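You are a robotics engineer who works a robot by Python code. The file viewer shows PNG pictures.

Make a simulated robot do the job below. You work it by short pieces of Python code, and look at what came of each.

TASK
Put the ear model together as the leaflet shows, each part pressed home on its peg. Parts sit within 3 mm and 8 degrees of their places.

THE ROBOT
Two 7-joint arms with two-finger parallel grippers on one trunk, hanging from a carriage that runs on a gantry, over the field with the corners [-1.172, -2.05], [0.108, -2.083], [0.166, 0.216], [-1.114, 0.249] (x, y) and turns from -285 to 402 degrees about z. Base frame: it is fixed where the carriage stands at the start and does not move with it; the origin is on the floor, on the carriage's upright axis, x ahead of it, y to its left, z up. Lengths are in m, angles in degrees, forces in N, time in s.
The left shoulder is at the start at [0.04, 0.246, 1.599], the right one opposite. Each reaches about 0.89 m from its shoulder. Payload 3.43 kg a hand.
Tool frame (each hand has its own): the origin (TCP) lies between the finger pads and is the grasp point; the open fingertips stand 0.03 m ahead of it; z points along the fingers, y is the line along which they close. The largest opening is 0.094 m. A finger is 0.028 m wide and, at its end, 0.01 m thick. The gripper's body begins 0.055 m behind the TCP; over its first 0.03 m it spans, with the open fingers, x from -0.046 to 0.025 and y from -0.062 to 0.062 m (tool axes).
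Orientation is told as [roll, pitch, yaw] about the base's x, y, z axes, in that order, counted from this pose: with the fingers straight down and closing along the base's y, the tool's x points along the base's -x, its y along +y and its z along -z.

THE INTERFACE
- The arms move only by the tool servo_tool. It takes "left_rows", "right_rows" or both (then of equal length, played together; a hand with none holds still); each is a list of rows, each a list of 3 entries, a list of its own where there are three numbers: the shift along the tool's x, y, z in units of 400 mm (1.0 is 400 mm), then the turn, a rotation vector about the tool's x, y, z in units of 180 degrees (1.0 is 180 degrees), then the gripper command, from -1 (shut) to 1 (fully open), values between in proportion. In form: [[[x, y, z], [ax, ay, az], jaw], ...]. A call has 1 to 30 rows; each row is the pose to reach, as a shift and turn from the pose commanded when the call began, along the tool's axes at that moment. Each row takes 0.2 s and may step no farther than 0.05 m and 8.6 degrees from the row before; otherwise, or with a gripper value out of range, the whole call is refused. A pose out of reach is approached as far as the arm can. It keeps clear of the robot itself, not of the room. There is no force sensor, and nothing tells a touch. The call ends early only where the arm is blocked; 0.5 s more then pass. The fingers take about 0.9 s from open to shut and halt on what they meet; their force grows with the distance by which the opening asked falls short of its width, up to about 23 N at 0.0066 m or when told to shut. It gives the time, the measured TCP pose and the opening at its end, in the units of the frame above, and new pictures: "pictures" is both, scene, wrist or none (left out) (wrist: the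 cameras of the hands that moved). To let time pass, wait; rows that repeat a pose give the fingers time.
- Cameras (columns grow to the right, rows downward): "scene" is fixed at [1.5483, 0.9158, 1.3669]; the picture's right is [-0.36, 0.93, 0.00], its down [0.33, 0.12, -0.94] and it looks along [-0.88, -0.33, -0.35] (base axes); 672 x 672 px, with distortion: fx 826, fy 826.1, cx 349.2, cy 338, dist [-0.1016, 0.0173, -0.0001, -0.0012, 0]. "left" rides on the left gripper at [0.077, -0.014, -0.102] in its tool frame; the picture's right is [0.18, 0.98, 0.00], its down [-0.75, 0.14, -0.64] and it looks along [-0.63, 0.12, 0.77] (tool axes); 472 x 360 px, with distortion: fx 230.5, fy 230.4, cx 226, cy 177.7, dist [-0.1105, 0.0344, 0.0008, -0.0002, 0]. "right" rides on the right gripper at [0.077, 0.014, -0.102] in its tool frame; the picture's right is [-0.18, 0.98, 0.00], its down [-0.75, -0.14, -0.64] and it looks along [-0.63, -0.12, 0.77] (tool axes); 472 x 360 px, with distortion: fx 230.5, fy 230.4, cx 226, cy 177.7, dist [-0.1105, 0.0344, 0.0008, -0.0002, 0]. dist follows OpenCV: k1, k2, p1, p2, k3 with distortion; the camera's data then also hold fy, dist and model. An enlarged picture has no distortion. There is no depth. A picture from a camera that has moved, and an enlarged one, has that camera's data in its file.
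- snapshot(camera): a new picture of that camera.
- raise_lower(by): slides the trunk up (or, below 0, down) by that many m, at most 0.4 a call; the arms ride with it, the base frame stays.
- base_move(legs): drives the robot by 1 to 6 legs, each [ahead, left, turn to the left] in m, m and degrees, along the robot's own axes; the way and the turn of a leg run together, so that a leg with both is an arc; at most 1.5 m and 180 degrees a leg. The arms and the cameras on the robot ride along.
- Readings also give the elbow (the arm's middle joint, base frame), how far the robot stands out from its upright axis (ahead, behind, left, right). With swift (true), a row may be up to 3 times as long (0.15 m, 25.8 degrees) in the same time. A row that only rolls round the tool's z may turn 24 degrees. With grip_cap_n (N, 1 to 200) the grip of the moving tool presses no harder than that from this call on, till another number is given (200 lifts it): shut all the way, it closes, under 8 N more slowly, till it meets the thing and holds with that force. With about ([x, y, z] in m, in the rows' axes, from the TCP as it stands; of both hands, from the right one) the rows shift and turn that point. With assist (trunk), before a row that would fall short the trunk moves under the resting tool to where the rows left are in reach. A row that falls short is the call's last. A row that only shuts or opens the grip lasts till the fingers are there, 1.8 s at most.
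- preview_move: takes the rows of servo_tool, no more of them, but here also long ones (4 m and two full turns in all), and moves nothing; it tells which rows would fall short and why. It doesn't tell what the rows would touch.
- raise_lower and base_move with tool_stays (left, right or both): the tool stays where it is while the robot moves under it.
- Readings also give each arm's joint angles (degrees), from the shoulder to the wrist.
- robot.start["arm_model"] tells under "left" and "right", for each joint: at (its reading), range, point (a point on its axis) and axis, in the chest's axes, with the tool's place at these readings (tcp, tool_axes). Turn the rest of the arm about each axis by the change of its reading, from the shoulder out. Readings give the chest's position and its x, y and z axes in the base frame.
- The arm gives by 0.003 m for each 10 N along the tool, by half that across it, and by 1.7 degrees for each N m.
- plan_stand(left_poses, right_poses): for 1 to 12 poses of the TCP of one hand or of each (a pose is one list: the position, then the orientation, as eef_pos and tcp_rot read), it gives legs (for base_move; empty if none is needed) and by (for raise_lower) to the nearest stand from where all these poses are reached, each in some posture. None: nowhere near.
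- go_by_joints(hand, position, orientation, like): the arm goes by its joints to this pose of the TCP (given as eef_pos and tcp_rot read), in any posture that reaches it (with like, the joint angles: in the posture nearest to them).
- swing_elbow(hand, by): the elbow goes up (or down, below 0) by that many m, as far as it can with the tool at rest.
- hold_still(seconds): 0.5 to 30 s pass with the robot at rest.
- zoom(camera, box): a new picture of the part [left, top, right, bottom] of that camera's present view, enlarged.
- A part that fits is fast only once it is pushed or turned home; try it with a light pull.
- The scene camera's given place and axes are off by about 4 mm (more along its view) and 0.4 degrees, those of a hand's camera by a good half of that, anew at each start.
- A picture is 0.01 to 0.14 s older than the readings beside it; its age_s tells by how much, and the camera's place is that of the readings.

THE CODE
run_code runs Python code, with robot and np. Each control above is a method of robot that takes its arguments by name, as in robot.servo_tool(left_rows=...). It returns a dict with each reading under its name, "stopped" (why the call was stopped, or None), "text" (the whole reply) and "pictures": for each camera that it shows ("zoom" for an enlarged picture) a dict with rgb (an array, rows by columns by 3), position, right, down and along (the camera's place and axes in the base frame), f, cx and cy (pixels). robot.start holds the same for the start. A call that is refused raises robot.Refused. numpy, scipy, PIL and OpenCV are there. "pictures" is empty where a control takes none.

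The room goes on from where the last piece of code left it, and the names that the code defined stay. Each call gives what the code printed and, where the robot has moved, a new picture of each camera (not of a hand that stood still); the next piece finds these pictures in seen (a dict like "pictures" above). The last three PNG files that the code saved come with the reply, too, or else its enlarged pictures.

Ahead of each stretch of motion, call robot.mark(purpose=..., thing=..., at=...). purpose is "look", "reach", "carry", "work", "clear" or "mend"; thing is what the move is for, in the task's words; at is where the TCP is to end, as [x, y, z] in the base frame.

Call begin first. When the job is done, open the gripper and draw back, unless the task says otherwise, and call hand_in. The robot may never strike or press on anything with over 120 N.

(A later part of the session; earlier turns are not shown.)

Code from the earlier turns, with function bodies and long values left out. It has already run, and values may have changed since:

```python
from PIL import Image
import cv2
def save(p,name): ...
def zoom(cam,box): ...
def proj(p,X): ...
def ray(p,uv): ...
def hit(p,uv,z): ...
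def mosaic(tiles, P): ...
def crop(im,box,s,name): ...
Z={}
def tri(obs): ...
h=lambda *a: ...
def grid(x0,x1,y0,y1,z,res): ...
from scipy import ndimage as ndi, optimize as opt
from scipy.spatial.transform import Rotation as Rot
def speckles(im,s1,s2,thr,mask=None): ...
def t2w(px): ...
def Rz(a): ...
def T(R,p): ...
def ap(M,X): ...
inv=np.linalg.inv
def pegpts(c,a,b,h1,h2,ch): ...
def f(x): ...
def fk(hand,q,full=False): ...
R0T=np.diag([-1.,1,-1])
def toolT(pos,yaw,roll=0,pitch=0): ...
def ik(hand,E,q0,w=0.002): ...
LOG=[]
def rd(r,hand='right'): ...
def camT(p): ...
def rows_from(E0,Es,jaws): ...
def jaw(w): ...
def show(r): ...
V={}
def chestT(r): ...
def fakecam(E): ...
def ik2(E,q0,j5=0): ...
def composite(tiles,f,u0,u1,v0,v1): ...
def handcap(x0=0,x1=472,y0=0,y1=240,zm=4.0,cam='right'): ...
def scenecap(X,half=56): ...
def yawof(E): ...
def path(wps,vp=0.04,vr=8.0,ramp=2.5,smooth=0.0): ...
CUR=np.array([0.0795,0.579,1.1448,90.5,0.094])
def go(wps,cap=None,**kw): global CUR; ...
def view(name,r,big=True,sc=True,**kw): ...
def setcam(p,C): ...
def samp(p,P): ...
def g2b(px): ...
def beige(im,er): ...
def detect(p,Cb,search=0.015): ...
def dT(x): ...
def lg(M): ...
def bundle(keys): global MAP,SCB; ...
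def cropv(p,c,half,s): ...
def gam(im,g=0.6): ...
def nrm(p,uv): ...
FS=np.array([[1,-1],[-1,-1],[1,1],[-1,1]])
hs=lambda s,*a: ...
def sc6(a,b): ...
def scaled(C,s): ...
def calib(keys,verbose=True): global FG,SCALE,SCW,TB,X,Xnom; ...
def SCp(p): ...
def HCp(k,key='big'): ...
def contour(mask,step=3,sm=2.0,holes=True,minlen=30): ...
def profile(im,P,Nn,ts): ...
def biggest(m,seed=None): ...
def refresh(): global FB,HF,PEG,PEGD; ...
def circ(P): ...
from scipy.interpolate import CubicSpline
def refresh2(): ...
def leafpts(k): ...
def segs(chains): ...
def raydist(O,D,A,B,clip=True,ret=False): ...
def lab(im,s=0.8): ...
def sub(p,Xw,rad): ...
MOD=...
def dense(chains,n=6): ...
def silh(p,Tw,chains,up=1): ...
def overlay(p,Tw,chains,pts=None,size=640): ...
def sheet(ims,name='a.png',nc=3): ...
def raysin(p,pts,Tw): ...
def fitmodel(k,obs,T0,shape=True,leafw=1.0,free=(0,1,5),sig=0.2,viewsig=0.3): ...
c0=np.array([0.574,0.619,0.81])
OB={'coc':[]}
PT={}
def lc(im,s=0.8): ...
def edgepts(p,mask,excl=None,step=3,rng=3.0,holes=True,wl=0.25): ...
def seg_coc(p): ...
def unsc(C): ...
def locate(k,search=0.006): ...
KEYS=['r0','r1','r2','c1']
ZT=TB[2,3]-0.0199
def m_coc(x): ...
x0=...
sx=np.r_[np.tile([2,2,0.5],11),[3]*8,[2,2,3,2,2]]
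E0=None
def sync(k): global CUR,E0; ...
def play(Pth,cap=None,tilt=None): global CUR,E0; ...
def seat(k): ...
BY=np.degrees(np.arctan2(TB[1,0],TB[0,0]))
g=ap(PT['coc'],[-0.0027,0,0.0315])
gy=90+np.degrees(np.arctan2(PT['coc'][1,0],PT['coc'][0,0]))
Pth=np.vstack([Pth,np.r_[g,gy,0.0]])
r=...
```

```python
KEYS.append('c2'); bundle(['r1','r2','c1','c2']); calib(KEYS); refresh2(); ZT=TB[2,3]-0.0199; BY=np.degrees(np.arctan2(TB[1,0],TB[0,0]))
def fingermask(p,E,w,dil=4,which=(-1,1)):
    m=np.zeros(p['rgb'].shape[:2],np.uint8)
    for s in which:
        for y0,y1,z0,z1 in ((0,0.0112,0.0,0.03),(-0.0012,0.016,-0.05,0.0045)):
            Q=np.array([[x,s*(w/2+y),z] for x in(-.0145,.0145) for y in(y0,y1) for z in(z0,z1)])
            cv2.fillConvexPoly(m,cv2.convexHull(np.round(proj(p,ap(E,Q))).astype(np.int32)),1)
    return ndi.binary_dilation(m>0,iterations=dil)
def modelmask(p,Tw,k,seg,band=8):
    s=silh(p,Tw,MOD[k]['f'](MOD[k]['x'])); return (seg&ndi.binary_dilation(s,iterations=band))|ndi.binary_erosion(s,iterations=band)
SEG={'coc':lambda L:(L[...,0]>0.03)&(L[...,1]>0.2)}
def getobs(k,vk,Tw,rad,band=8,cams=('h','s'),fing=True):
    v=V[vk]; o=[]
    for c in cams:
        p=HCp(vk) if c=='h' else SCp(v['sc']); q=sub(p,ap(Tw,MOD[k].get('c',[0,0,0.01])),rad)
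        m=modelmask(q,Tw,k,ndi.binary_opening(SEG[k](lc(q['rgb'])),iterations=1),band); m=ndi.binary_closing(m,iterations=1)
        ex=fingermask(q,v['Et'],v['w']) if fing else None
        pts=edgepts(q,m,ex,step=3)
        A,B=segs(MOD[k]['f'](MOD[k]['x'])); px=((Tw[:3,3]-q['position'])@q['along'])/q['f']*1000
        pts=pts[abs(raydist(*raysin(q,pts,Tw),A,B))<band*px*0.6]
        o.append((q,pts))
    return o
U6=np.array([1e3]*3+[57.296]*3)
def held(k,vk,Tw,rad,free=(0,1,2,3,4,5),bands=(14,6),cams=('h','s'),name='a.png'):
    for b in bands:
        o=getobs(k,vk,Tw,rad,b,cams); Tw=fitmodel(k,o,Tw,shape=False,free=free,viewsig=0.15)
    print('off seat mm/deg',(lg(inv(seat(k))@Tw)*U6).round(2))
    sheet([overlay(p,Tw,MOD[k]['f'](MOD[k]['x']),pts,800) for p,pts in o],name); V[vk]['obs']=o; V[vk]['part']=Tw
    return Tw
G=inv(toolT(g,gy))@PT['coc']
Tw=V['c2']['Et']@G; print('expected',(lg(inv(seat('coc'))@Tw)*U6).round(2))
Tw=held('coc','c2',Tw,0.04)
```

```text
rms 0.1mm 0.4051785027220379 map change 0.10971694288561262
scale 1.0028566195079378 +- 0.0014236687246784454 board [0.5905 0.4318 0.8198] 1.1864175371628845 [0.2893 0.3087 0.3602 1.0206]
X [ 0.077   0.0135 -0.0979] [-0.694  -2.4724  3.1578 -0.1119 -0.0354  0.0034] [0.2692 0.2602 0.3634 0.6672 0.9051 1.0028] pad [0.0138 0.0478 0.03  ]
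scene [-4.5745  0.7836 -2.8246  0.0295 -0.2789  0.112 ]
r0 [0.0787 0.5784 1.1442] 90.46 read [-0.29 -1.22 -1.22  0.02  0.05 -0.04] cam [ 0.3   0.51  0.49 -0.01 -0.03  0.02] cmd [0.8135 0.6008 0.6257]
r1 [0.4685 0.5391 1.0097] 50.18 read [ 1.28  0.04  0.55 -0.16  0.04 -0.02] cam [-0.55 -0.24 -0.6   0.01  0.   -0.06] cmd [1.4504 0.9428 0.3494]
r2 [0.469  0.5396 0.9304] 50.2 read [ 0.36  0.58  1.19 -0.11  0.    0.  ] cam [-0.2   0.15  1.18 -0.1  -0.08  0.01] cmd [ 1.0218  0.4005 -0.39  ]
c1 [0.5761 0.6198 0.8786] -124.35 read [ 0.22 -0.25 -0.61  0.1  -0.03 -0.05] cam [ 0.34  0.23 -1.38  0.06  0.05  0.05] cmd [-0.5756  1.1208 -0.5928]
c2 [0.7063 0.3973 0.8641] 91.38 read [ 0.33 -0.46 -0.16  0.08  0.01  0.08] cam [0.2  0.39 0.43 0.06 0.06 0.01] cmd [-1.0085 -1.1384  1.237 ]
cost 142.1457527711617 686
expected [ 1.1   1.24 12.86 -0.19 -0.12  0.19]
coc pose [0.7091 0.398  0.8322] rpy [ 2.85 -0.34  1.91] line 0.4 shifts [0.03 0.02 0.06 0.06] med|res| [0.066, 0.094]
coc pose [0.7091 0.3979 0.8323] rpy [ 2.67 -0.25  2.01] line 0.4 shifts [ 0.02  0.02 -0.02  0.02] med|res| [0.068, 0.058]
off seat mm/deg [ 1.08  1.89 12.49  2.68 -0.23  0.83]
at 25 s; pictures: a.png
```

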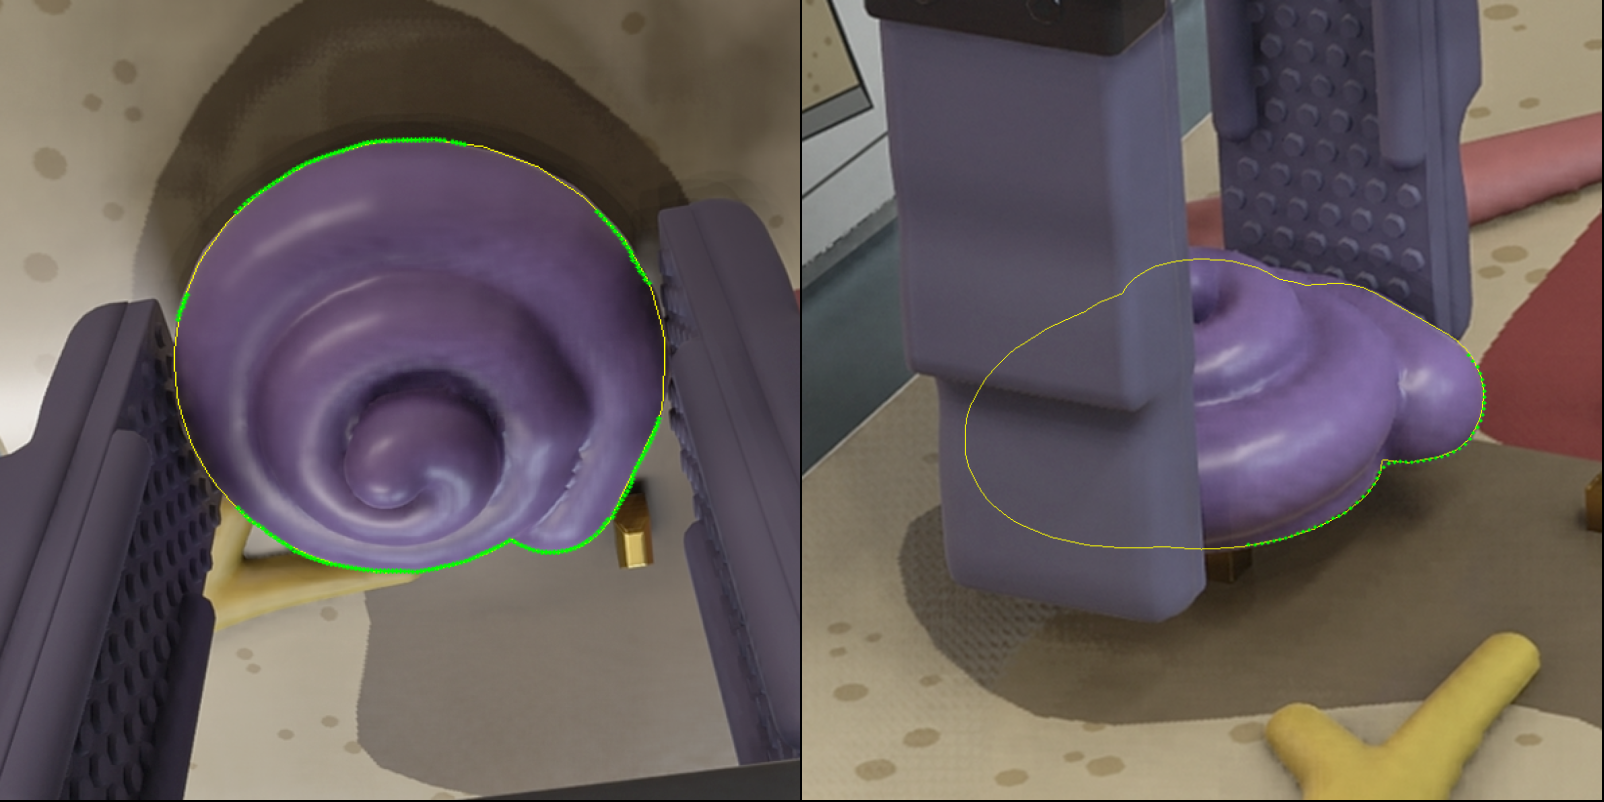

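```python
def fitmulti(k,groups,sig=0.2,viewsig=0.15,leafw=1.0,nfev=30,tiltsig=5.0):
    """groups: list of (obs,T0,free); shape shared"""
    m=MOD[k]; Lp=m.get('leaf',lambda:leafpts(k))(); nx=len(m['x'])
    def un(y):
        i=nx+1; out=[]
        for obs,T0,free in groups:
            d=np.zeros(6); d[list(free)]=y[i:i+len(free)]; i+=len(free); out.append((T0@dT(d*sc6(1,1)),y[i:i+2*len(obs)],d)); i+=2*len(obs)
        return y[:nx],y[nx],out
    def f(y,parts=False):
        x,ln,gs=un(y); A,B=segs(m['f'](x)); o=[]; pr=[]
        for (obs,_,_),(Tw,sh,d) in zip(groups,gs):
            for j,(p,pts) in enumerate(obs):
                q=dict(p); q['position']=p['position']+(sh[2*j]*p['right']+sh[2*j+1]*p['down'])*1e-3; pts=pts[::max(1,len(pts)//130)]
                o.append(raydist(*raysin(q,pts,Tw),A,B)/sig)
            pr+=[sh/viewsig*3,d[3:5]/tiltsig]
        o.append((raydist(np.c_[Lp,np.full(len(Lp),100.)],np.tile([0,0,-1.],(len(Lp),1)),A,B,False)+ln)/sig*leafw)
        if parts: return o
        return np.concatenate(o+pr+[(x-m['x0'])/m.get('sx',3.0),m['reg'](x),[(ln-0.7)/0.2]])
    y0=np.r_[m['x'],0.7,np.zeros(sum(len(fr)+2*len(ob) for ob,_,fr in groups))]
    r=opt.least_squares(f,y0,loss='soft_l1',max_nfev=nfev); x,ln,gs=un(r.x); m['x']=x.copy()
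    print(k,'cost',round(r.cost,1),'line',round(ln,2),'med',[round(float(np.median(abs(a)))*sig,3) for a in f(r.x,True)])
    for Tw,sh,d in gs: print('  ',Tw[:3,3],Rot.from_matrix(Tw[:3,:3]).as_euler('xyz',degrees=True).round(2),sh.round(2))
    return [g_[0] for g_ in gs]
T3=fitmodel('coc',V['c2']['obs'],V['c2']['Et']@G,shape=False,free=(0,1,2,5),viewsig=0.15); print((lg(inv(seat('coc'))@T3)*U6).round(2))
ob=[(setcam(q,camT(p)),pts) for (q,pts),p in zip(OB['coc'],(HCp('r1'),HCp('r2'),SCp(Z['coch2']),HCp('c1')))]
PT['coc'][2,3]=ZT
Ta,Tb=fitmulti('coc',[(ob,PT['coc'],(0,1,5)),(V['c2']['obs'],T3,(0,1,2,3,4,5))],nfev=15)
print((lg(inv(seat('coc'))@Tb)*U6).round(2))
sheet([overlay(p,Tb,m_coc(MOD['coc']['x']),pts,800) for p,pts in V['c2']['obs']])
```

```text
coc pose [0.709  0.397  0.8334] rpy [-0.2  -0.12  1.69] line 0.4 shifts [ 0.01  0.01 -0.63 -0.34] med|res| [0.13, 0.112]
[ 1.02  0.94 13.64 -0.19 -0.12  0.5 ]
coc cost 189.3 line 0.75 med [0.065, 0.086, 0.07, 0.063, 0.065, 0.056, 0.102]
   [0.5733 0.6222 0.7999] [  0.     0.   145.81] [ 0.01  0.03  0.03 -0.01 -0.02  0.03  0.02 -0.  ]
   [0.7091 0.398  0.8322] [ 2.84 -0.31  2.09] [ 0.02  0.02 -0.    0.04]
[ 1.15  1.94 12.43  2.84 -0.29  0.91]
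at 25 s; pictures: a.png
```

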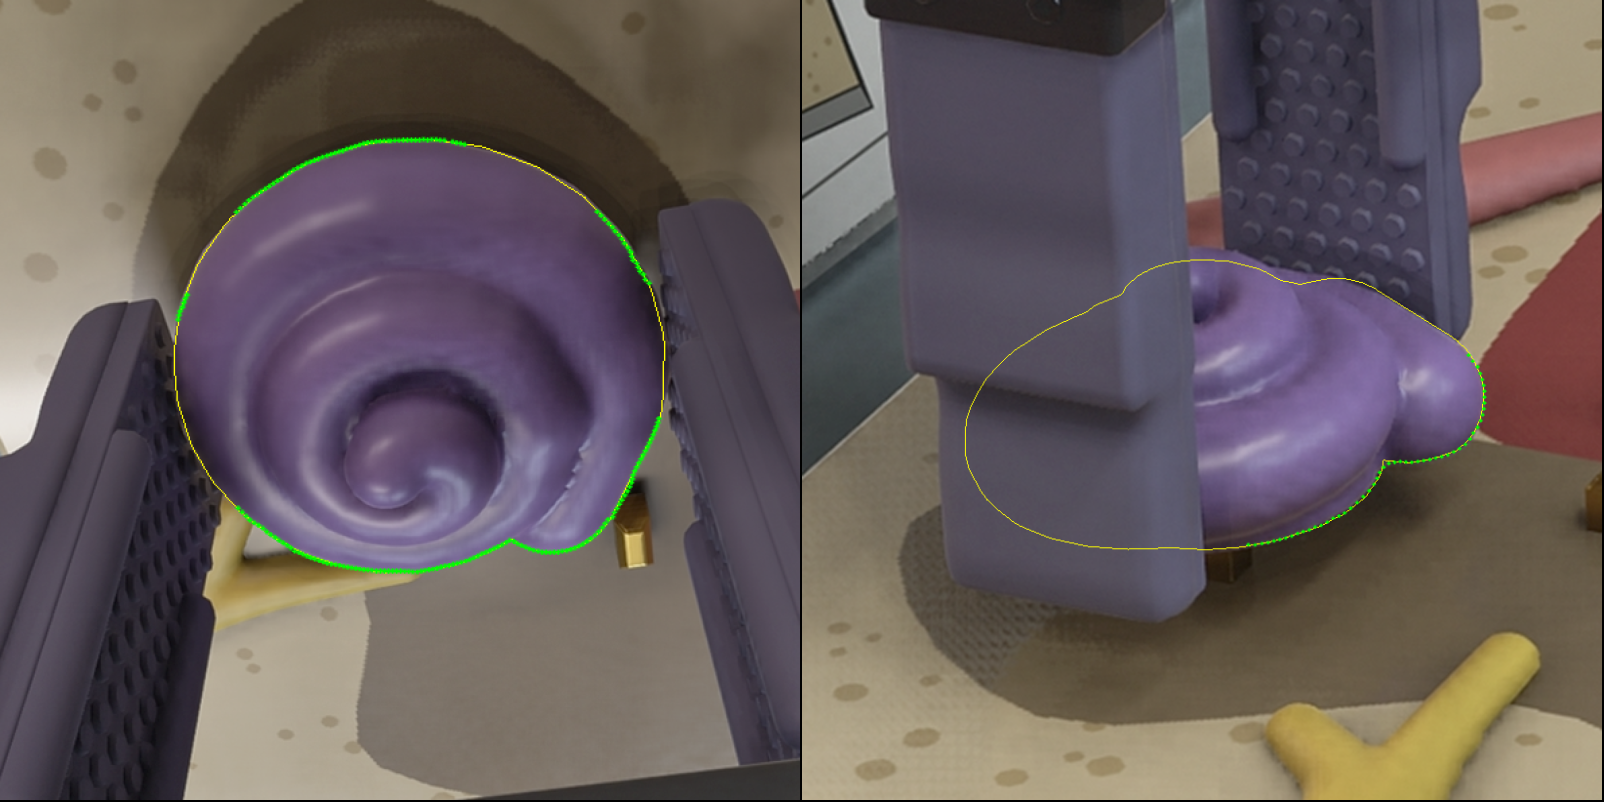

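```python
def aim(k,vk,Tw,zref=0.004):
    """tool x,y,z,yaw that puts the held part on its seat (part's tilt left to settle)"""
    E=V[vk]['Et']; d=lg(inv(seat(k))@Tw); pt=ap(Tw,[0,0,zref]); pe=ap(inv(E),pt)
    y=yawof(E)-np.degrees(d[5]); y+=360*np.round((CUR[3]-y)/360); R=toolT([0,0,0],y)[:3,:3]
    return np.r_[ap(seat(k),[0,0,zref])-R@pe,y]
sync('c2'); A_=aim('coc','c2',Tb); print(CUR,A_)
robot.mark(purpose='carry',thing='cochlea',at=A_[:3].tolist())
r=play(np.array([np.r_[A_[:2],A_[2]+dz/1000,A_[3],0] for dz in (11,8.5,6,3.5,1.5)]))
v=view('c3',r); locate('c3'); KEYS.append('c3'); calib(KEYS,False); refresh2()
print('tool vs cmd mm',(v['Et'][:3,3]-CUR[:3])*1000,yawof(v['Et'])-CUR[3])
Tw=held('coc','c3',v['Et']@inv(V['c2']['Et'])@Tb,0.04)
```

```text
[ 0.7063  0.3973  0.8641 91.3806  0.    ] [ 0.7053  0.3955  0.8517 90.4693]
{'stopped': None, 'time': 26.4, 'right_eef_pos': [0.7041, 0.396, 0.8577], 'right_tcp_rot': [0.3, -0.3, 90.4], 'right_gripper_width': 0.0558, 'right_joint angles': [25.9, 70.9, -96.3, 76.6, -19.6, -4.4, 93.9], 'right_elbow': [0.7068, 0.2959, 1.3918], 'chest position': [0.1533, 0.1945, 1.5203]}
["right joints allow a turn about the tool's z of: [80.0, -280.0]"]
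c3 speckles (60, 0.084)
tool vs cmd mm [-1.0412  0.0953  4.5542] -0.06034077133782034
coc pose [0.7069 0.3964 0.8258] rpy [ 3.14 -0.19  0.86] line 0.4 shifts [ 0.02  0.02 -0.01  0.03] med|res| [0.054, 0.098]
coc pose [0.7069 0.3965 0.8258] rpy [ 3.2  -0.04  0.92] line 0.4 shifts [ 0.02  0.02 -0.01  0.03] med|res| [0.056, 0.052]
off seat mm/deg [-1.16  0.56  6.03  3.2  -0.04 -0.25]
at 26 s; pictures: scene, right, a.png
```

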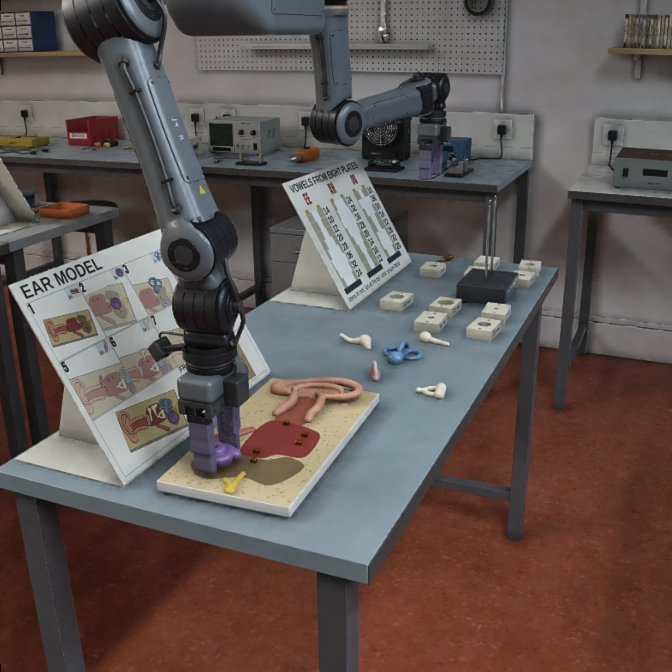

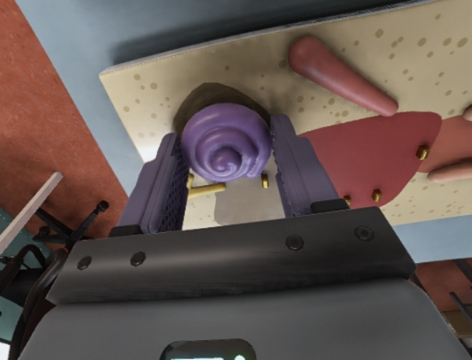

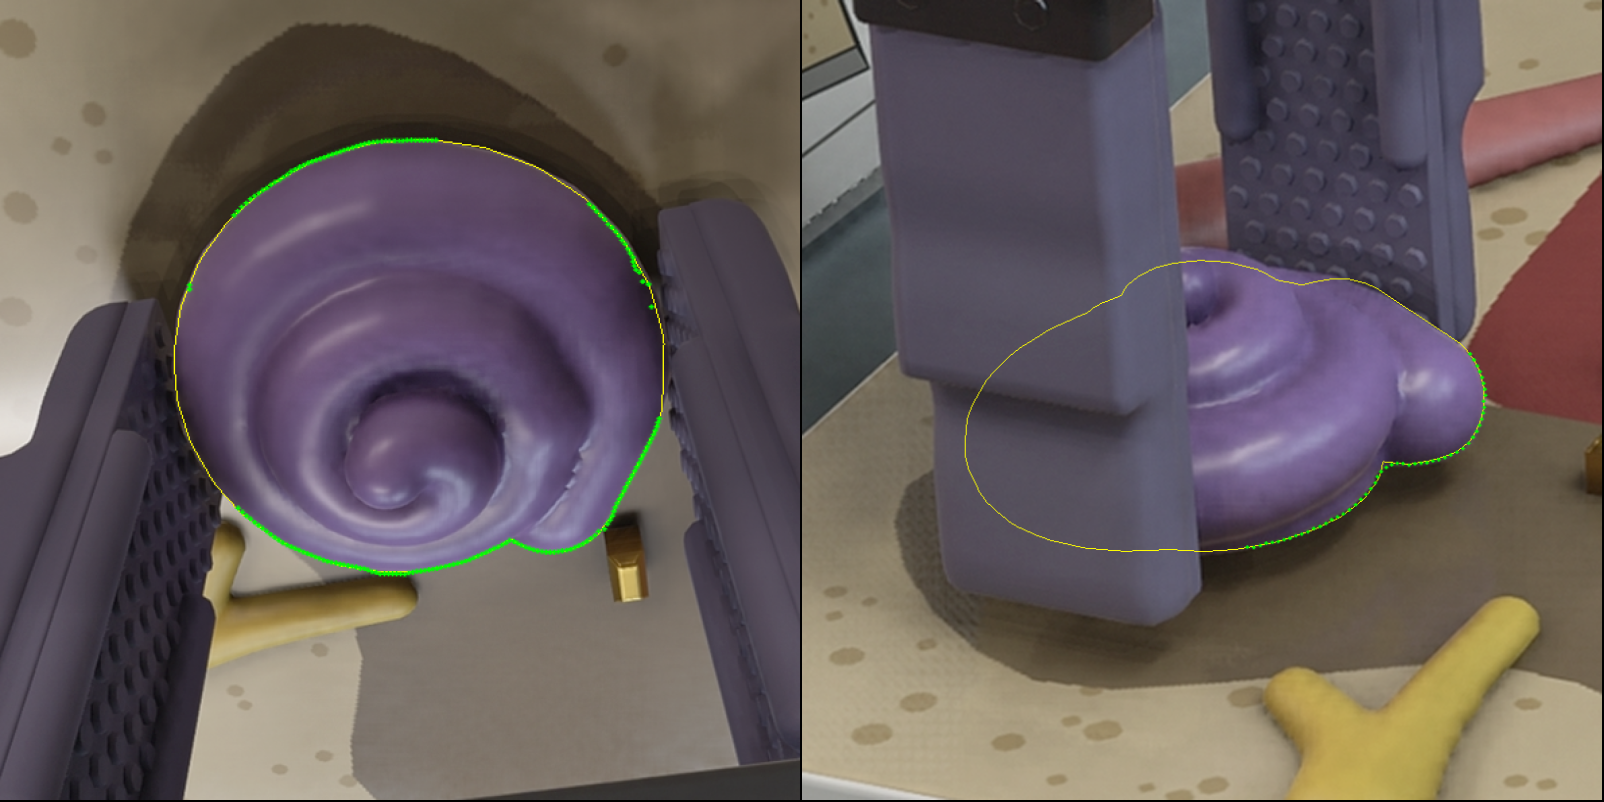

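```python
for k in ('c2','c3'):
    print(k,V[k]['Et'][:3,3],Rot.from_matrix(V[k]['Et'][:3,:3]@R0T).as_euler('xyz',degrees=True).round(2))
robot.mark(purpose='work',thing='cochlea',at=(A_[:3]+[0.0011,-0.0003,0]).tolist())
B_=A_+[0.0011,-0.0003,0,0.1]
r=play(np.array([np.r_[(A_[:2]+B_[:2])/2,A_[2]+0.0055,A_[3],0]]+[np.r_[B_[:2],B_[2]+dz/1000,B_[3],0] for dz in (5.5,3.5,1.5)]))
def look(name,k,prev,rad,**kw):
    v=view(name,LOG[-1],**kw); locate(name); KEYS.append(name); calib(KEYS[:4]+KEYS[4:][-6:],False); refresh2()
    print('tool vs cmd mm',((v['Et'][:3,3]-CUR[:3])*1000).round(2),'rpy',Rot.from_matrix(v['Et'][:3,:3]@R0T).as_euler('xyz',degrees=True).round(2))
    return held(k,name,v['Et']@inv(V[prev]['Et'])@V[prev]['part'] if isinstance(prev,str) else v['Et']@prev,rad)
Tw=look('c4','coc','c3',0.04)
```

```text
c2 [0.7064 0.3973 0.8641] [-0.11  0.2  91.38]
c3 [0.7042 0.3956 0.8578] [ 0.22 -0.29 90.41]
{'stopped': None, 'time': 27.6, 'right_eef_pos': [0.7049, 0.3949, 0.8529], 'right_tcp_rot': [0.0, -0.4, 90.4], 'right_gripper_width': 0.0557, 'right_joint angles': [25.6, 70.4, -96.2, 75.7, -19.5, -4.1, 93.8], 'right_elbow': [0.7092, 0.2952, 1.39], 'chest position': [0.1531, 0.1944, 1.52]}
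["right joints allow a turn about the tool's z of: [80.0, -280.0]"]
c4 speckles (59, 0.117)
tool vs cmd mm [-0.8   0.63  1.2 ] rpy [ 0.08 -0.34 90.42]
coc pose [0.7084 0.3965 0.8227] rpy [ 2.05 -0.27  0.69] line 0.4 shifts [0.01 0.01 0.   0.04] med|res| [0.045, 0.095]
coc pose [0.7083 0.3964 0.8228] rpy [ 1.84 -0.22  0.57] line 0.4 shifts [ 0.02  0.02 -0.01  0.03] med|res| [0.044, 0.058]
off seat mm/deg [ 0.43  0.44  3.12  1.84 -0.23 -0.6 ]
at 28 s; pictures: scene, right, a.png
```

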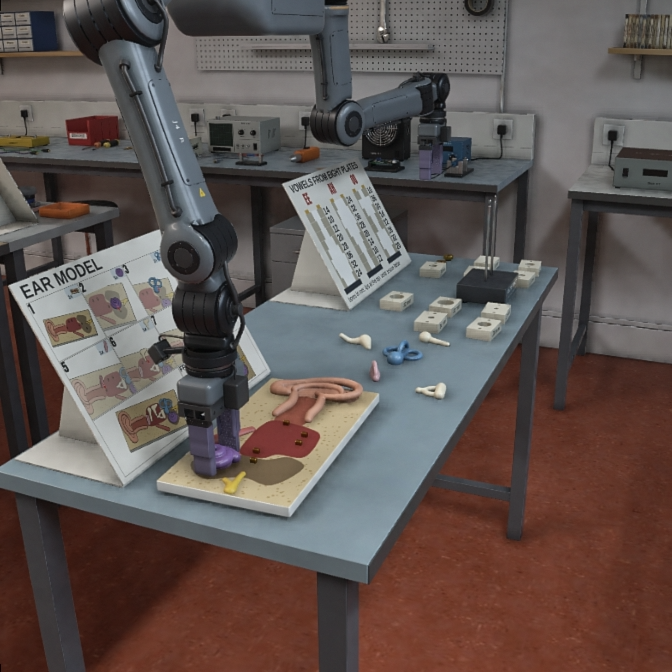

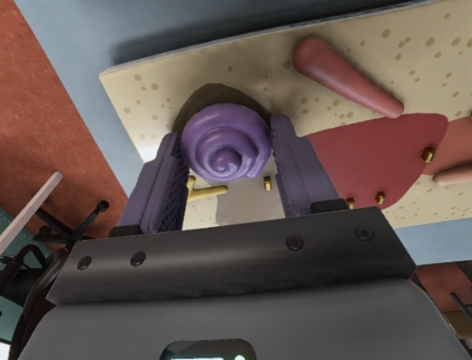

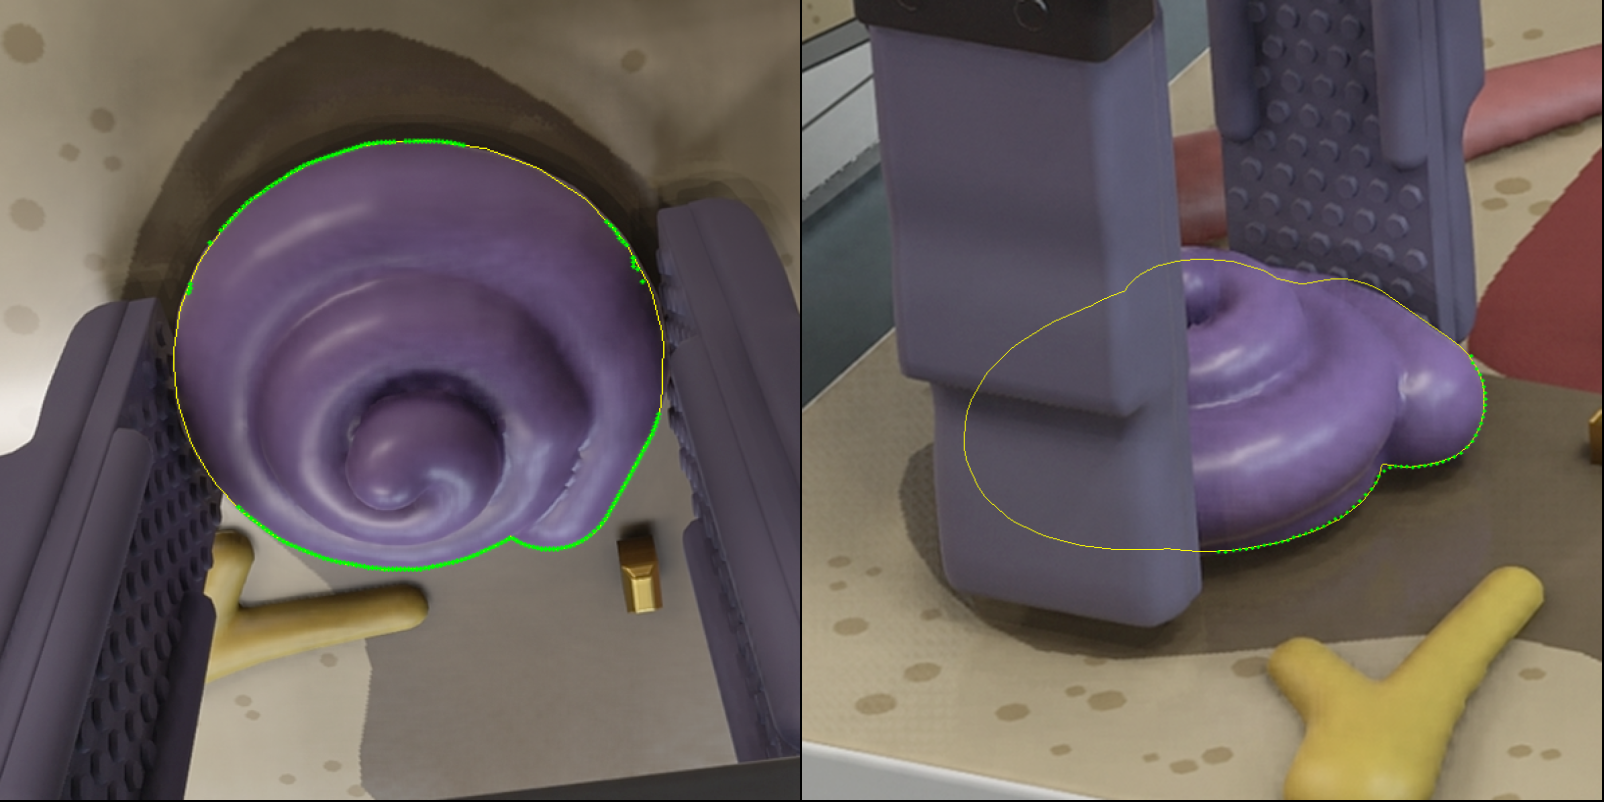

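```python
robot.mark(purpose='work',thing='cochlea',at=B_[:3].tolist())
r=play(np.array([np.r_[B_[0]-0.0002,B_[1],B_[2]+dz/1000,B_[3],0] for dz in (-0.5,-2.5,-4.5,-5)]))
Tw=look('c5','coc','c4',0.04)
```

```text
{'stopped': None, 'time': 28.4, 'right_eef_pos': [0.7049, 0.3955, 0.8508], 'right_tcp_rot': [0.5, -0.6, 90.4], 'right_gripper_width': 0.0557, 'right_joint angles': [25.2, 69.7, -96.2, 74.7, -19.0, -3.5, 93.7], 'right_elbow': [0.7059, 0.298, 1.3875], 'chest position': [0.1535, 0.1946, 1.5203]}
["right joints allow a turn about the tool's z of: [90.0, -280.0]"]
c5 speckles (57, 0.103)
tool vs cmd mm [-0.46  0.7   3.97] rpy [ 0.4  -0.45 90.44]
coc pose [0.7083 0.3965 0.8192] rpy [2.3  0.36 0.31] line 0.4 shifts [ 0.02  0.02 -0.02  0.02] med|res| [0.053, 0.124]
coc pose [0.7082 0.3965 0.8192] rpy [2.26 0.16 0.43] line 0.4 shifts [ 0.04  0.03 -0.04  0.03] med|res| [0.047, 0.095]
off seat mm/deg [ 0.27  0.57 -0.41  2.26  0.14 -0.75]
at 28 s; pictures: scene, right, a.png
```

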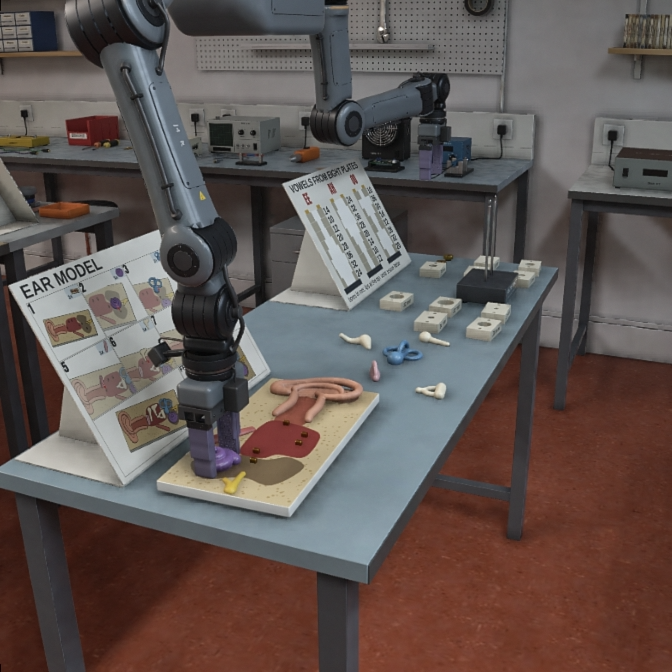

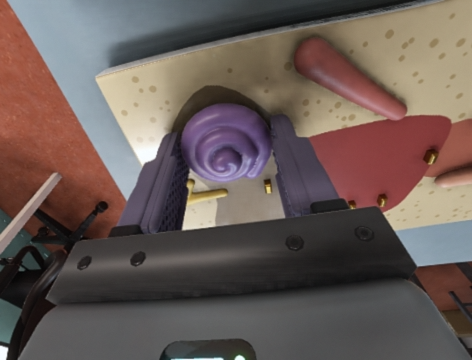

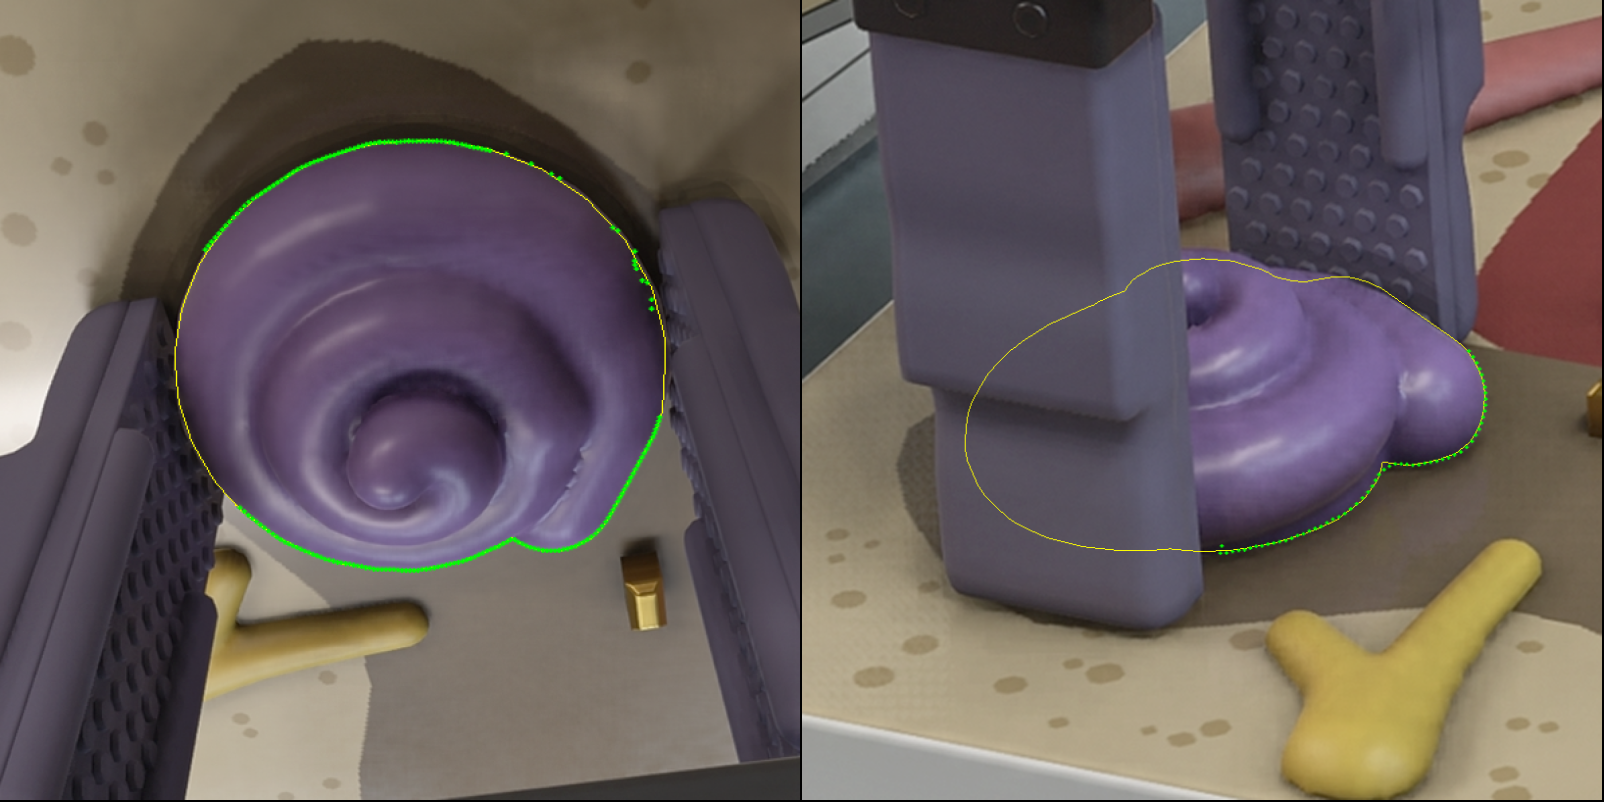

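```python
robot.mark(purpose='work',thing='cochlea',at=B_[:3].tolist())
r=play(np.array([np.r_[B_[0]-0.0002,B_[1],B_[2]+dz/1000,B_[3],0] for dz in (-7,-7.5,-4,-1.2)]))
r=play(np.array([np.r_[B_[0]-0.0002,B_[1],B_[2]+dz/1000,B_[3],0] for dz in (-1,-0.5,0.5,1.5,2.2)]),cap=2)
Tw=look('c6','coc','c5',0.04)
for k in ('c5','c6'): print(k,ap(inv(TB),V[k]['Et'][:3,3])*1000)
```

```text
{'stopped': None, 'time': 29.6, 'right_eef_pos': [0.7048, 0.3953, 0.8509], 'right_tcp_rot': [0.0, -0.4, 90.4], 'right_gripper_width': 0.0557, 'right_joint angles': [25.2, 69.9, -96.0, 75.0, -19.2, -4.0, 93.7], 'right_elbow': [0.7059, 0.298, 1.3875], 'chest position': [0.1533, 0.1946, 1.5198]}
["right joints allow a turn about the tool's z of: [80.0, -280.0]"]
{'stopped': None, 'time': 30.6, 'right_eef_pos': [0.7051, 0.3945, 0.8545], 'right_tcp_rot': [0.0, -0.5, 90.4], 'right_gripper_width': 0.0567, 'right_joint angles': [25.3, 70.4, -95.9, 75.7, -19.3, -4.2, 93.6], 'right_elbow': [0.7056, 0.2983, 1.3875], 'chest position': [0.1533, 0.1944, 1.52]}
["right joints allow a turn about the tool's z of: [80.0, -280.0]"]
c6 speckles (57, 0.096)
tool vs cmd mm [-0.54  0.3   0.11] rpy [ 0.05 -0.51 90.44]
coc pose [0.7084 0.3963 0.8229] rpy [ 3.11 -0.03  0.53] line 0.4 shifts [ 0.03  0.03 -0.04  0.02] med|res| [0.046, 0.072]
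coc pose [0.7084 0.3963 0.8229] rpy [ 3.19 -0.13  0.51] line 0.4 shifts [ 0.03  0.02 -0.02  0.03] med|res| [0.044, 0.056]
off seat mm/deg [ 0.43  0.46  3.23  3.19 -0.15 -0.65]
c5 [114.4999 -38.1999  31.052 ]
c6 [114.4372 -38.5136  34.3259]
at 31 s; pictures: scene, right, a.png
```

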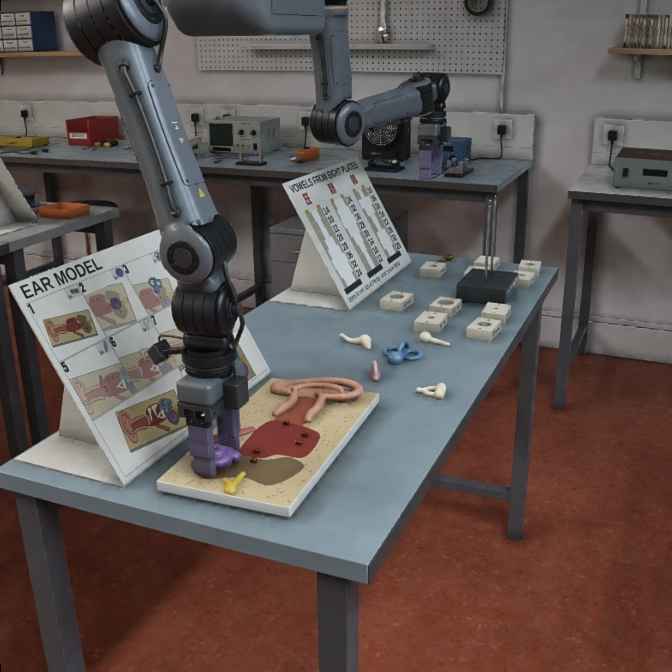

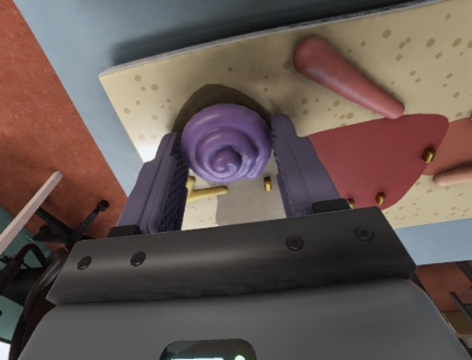

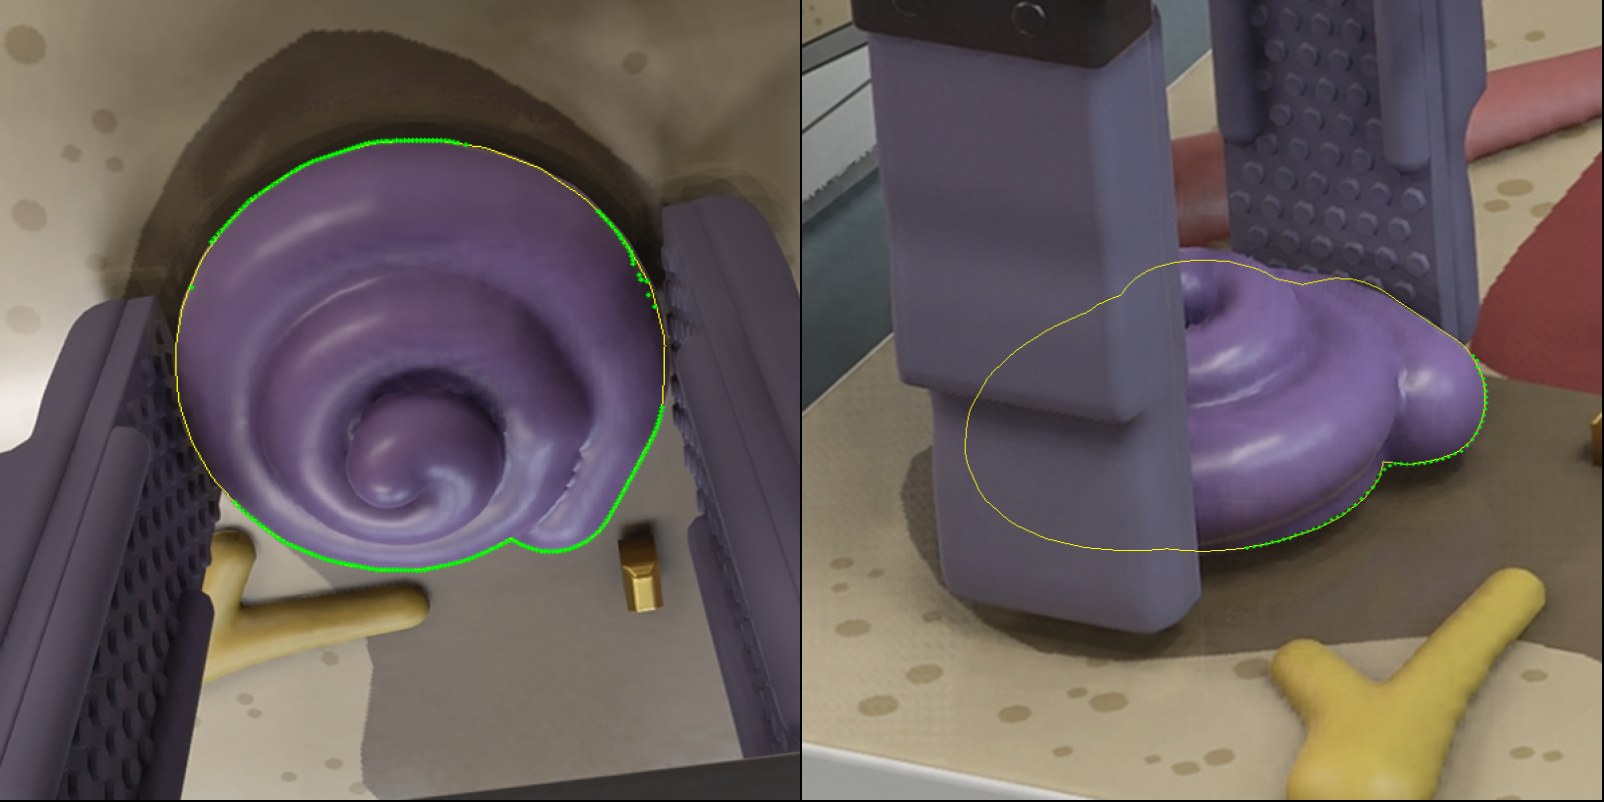

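```python
ims=[]
for vk in ('c5','c6'):
    p=SCp(V[vk]['sc']); q=sub(p,ap(seat('coc'),[0.005,0.005,0.005]),0.035)
    up=3; im=gam(cv2.resize(q['rgb'],None,fx=up,fy=up,interpolation=cv2.INTER_CUBIC),0.65)
    m=silh(q,seat('coc')@T(np.eye(3),[0.0003,0.0003,0]),m_coc(MOD['coc']['x']),up); im[m&~ndi.binary_erosion(m)]=(255,255,0)
    E=V[vk]['Et']; w=V[vk]['w']
    for s in (-1,1):
        Q=ap(E,[[x,s*(w/2+y),0.03] for x,y in((-.014,0.0008),(.014,0.0008),(.014,0.0108),(-.014,0.0108))])
        for col,QQ in (((0,255,255),Q),((255,0,0),np.c_[Q[:,:2],np.full(4,TB[2,3])])):
            cv2.polylines(im,[np.round(((proj(q,QQ)+0.5)*up-0.5)*8).astype(np.int32)],True,col,1,cv2.LINE_AA,3)
    ims.append(im)
print([i.shape for i in ims]); n=min(i.shape[0] for i in ims)
Image.fromarray(np.hstack([i[:n] for i in ims])).save('a.png')
for vk in ('c2','c3','c4','c5','c6'):
    print(vk,(lg(inv(V[vk]['Et'])@V[vk]['part']@inv(inv(V['c2']['Et'])@V['c2']['part']))*U6).round(2),ap(inv(V[vk]['Et']),V[vk]['part'][:3,3])*1000)
```

```text
[(1074, 1074, 3), (1074, 1074, 3)]
c2 [-0.  0.  0.  0.  0.  0.] [-0.7917 -2.748  31.7782]
c3 [ 0.01 -0.05  0.14  0.11 -0.04  0.12] [-0.7945 -2.8574 31.9135]
c4 [-0.45  0.12 -0.06  0.17  1.36  0.5 ] [-0.4552 -2.7318 31.7235]
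c5 [-0.26  0.04 -0.28  0.11  1.03  0.66] [-0.4436 -2.7716 31.5062]
c6 [ 0.13 -0.   -0.68  0.05  0.16  0.58] [-0.5435 -2.7856 31.0972]
at 31 s; pictures: none, as the robot has not moved
```

View /workdir/runs/start0/a.png

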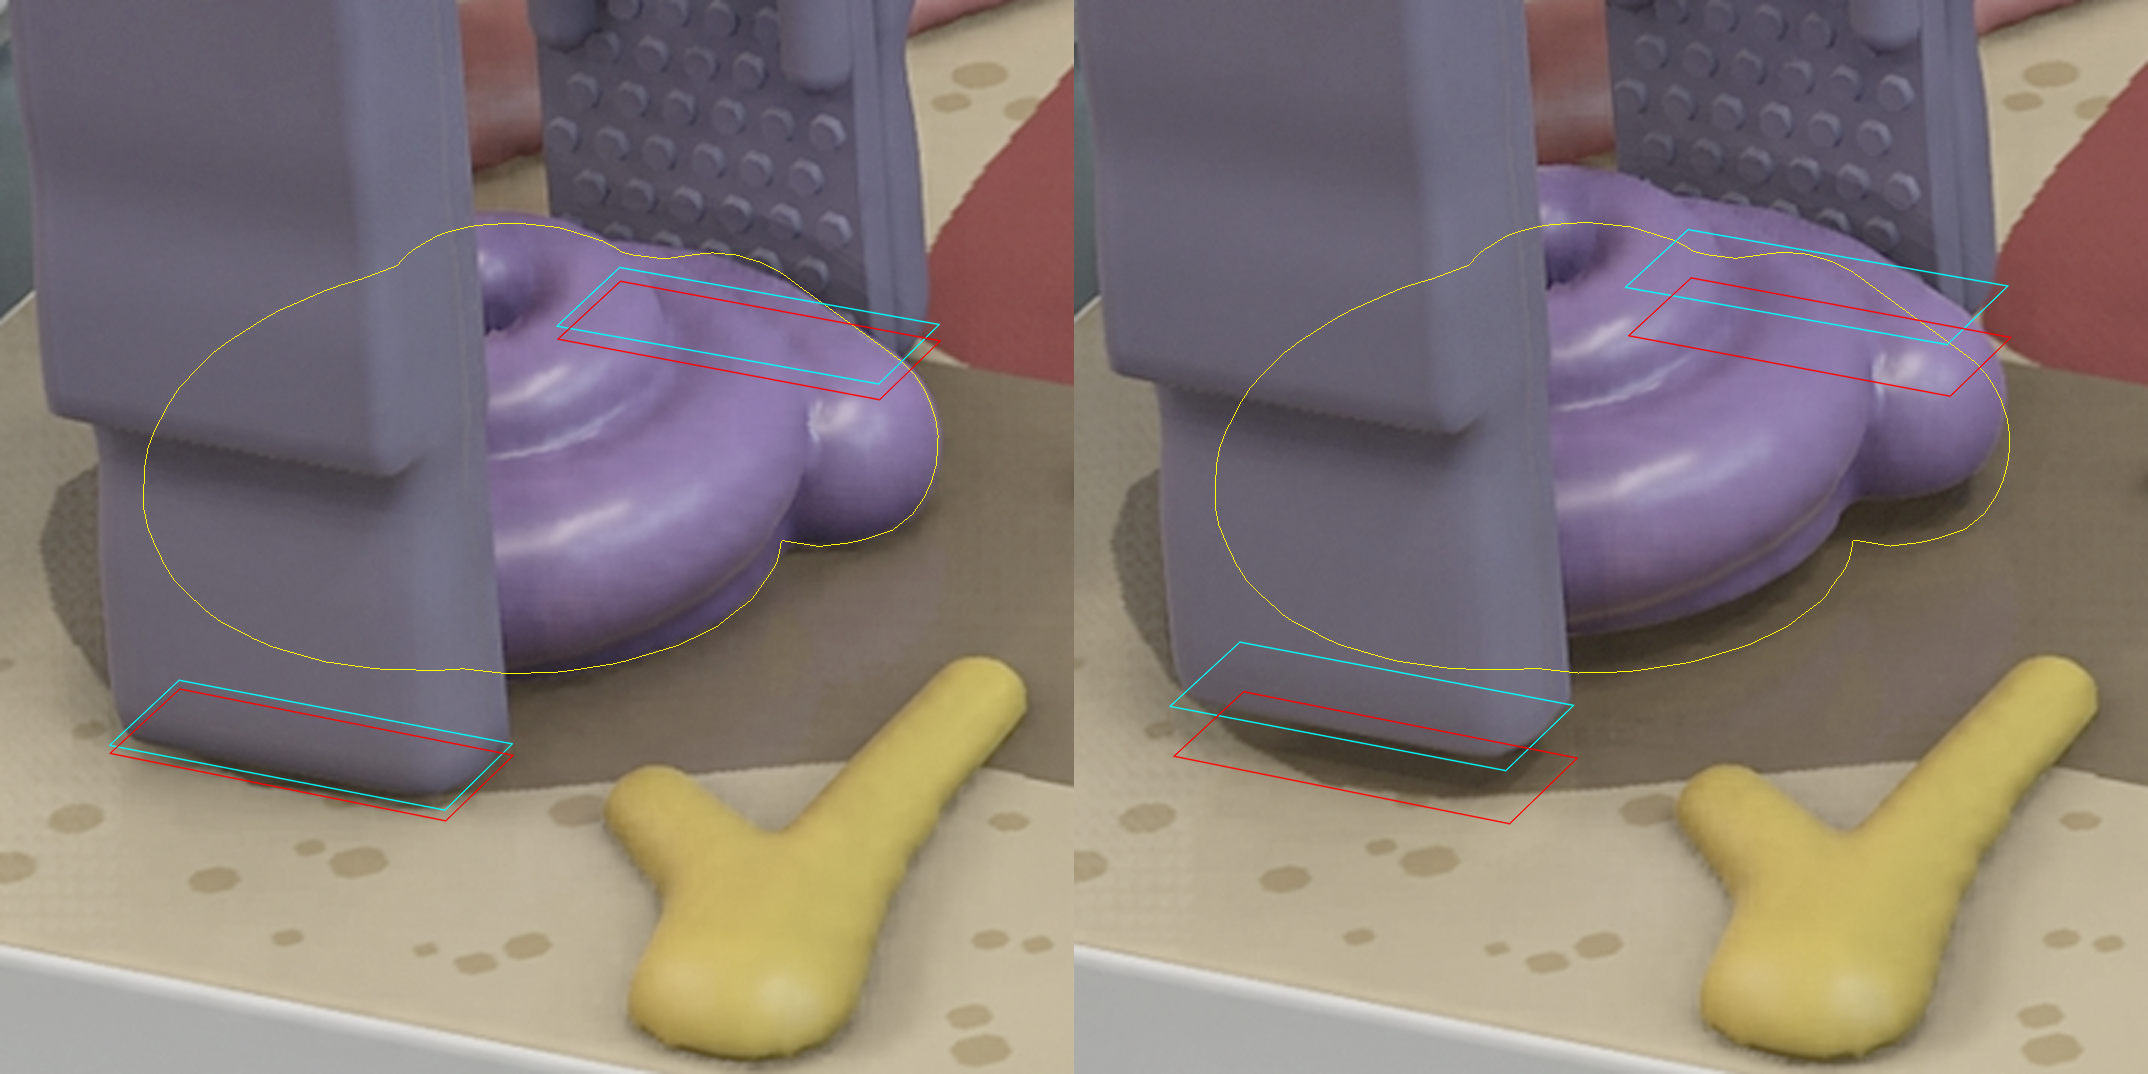

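```python
robot.mark(purpose='mend',thing='cochlea',at=(B_[:3]+[-0.0005,0,0.003]).tolist())
r=play(np.array([np.r_[CUR[:4],0.062],np.r_[CUR[0]-0.0004,CUR[1],CUR[2]+0.001,CUR[3],0.062]]),cap=200)
Tw=look('c7','coc','c6',0.04)
print(ap(inv(TB),V['c7']['Et'][:3,3])*1000)
```

```text
{'stopped': None, 'time': 32.0, 'right_eef_pos': [0.7038, 0.3941, 0.8556], 'right_tcp_rot': [0.0, 0.0, 90.4], 'right_gripper_width': 0.0615, 'right_joint angles': [25.5, 70.6, -95.8, 76.2, -20.1, -4.7, 93.8], 'right_elbow': [0.7083, 0.2966, 1.391], 'chest position': [0.1533, 0.1944, 1.52]}
["right joints allow a turn about the tool's z of: [80.0, -280.0]"]
c7 speckles (61, 0.106)
tool vs cmd mm [-1.37 -0.65  0.74] rpy [-0.11 -0.03 90.43]
coc pose [0.7079 0.3962 0.8198] rpy [ 3.72  2.24 -6.71] line 0.4 shifts [-0.01 -0.01  0.01 -0.01] med|res| [0.083, 0.04]
coc pose [0.708  0.396  0.8197] rpy [ 2.02  1.03 -3.51] line 0.4 shifts [ 0.05  0.04 -0.05  0.05] med|res| [0.049, 0.2]
off seat mm/deg [ 0.06  0.16  0.    2.06  0.95 -4.69]
[113.2163 -39.4309  35.9877]
at 32 s; pictures: scene, right, a.png
```

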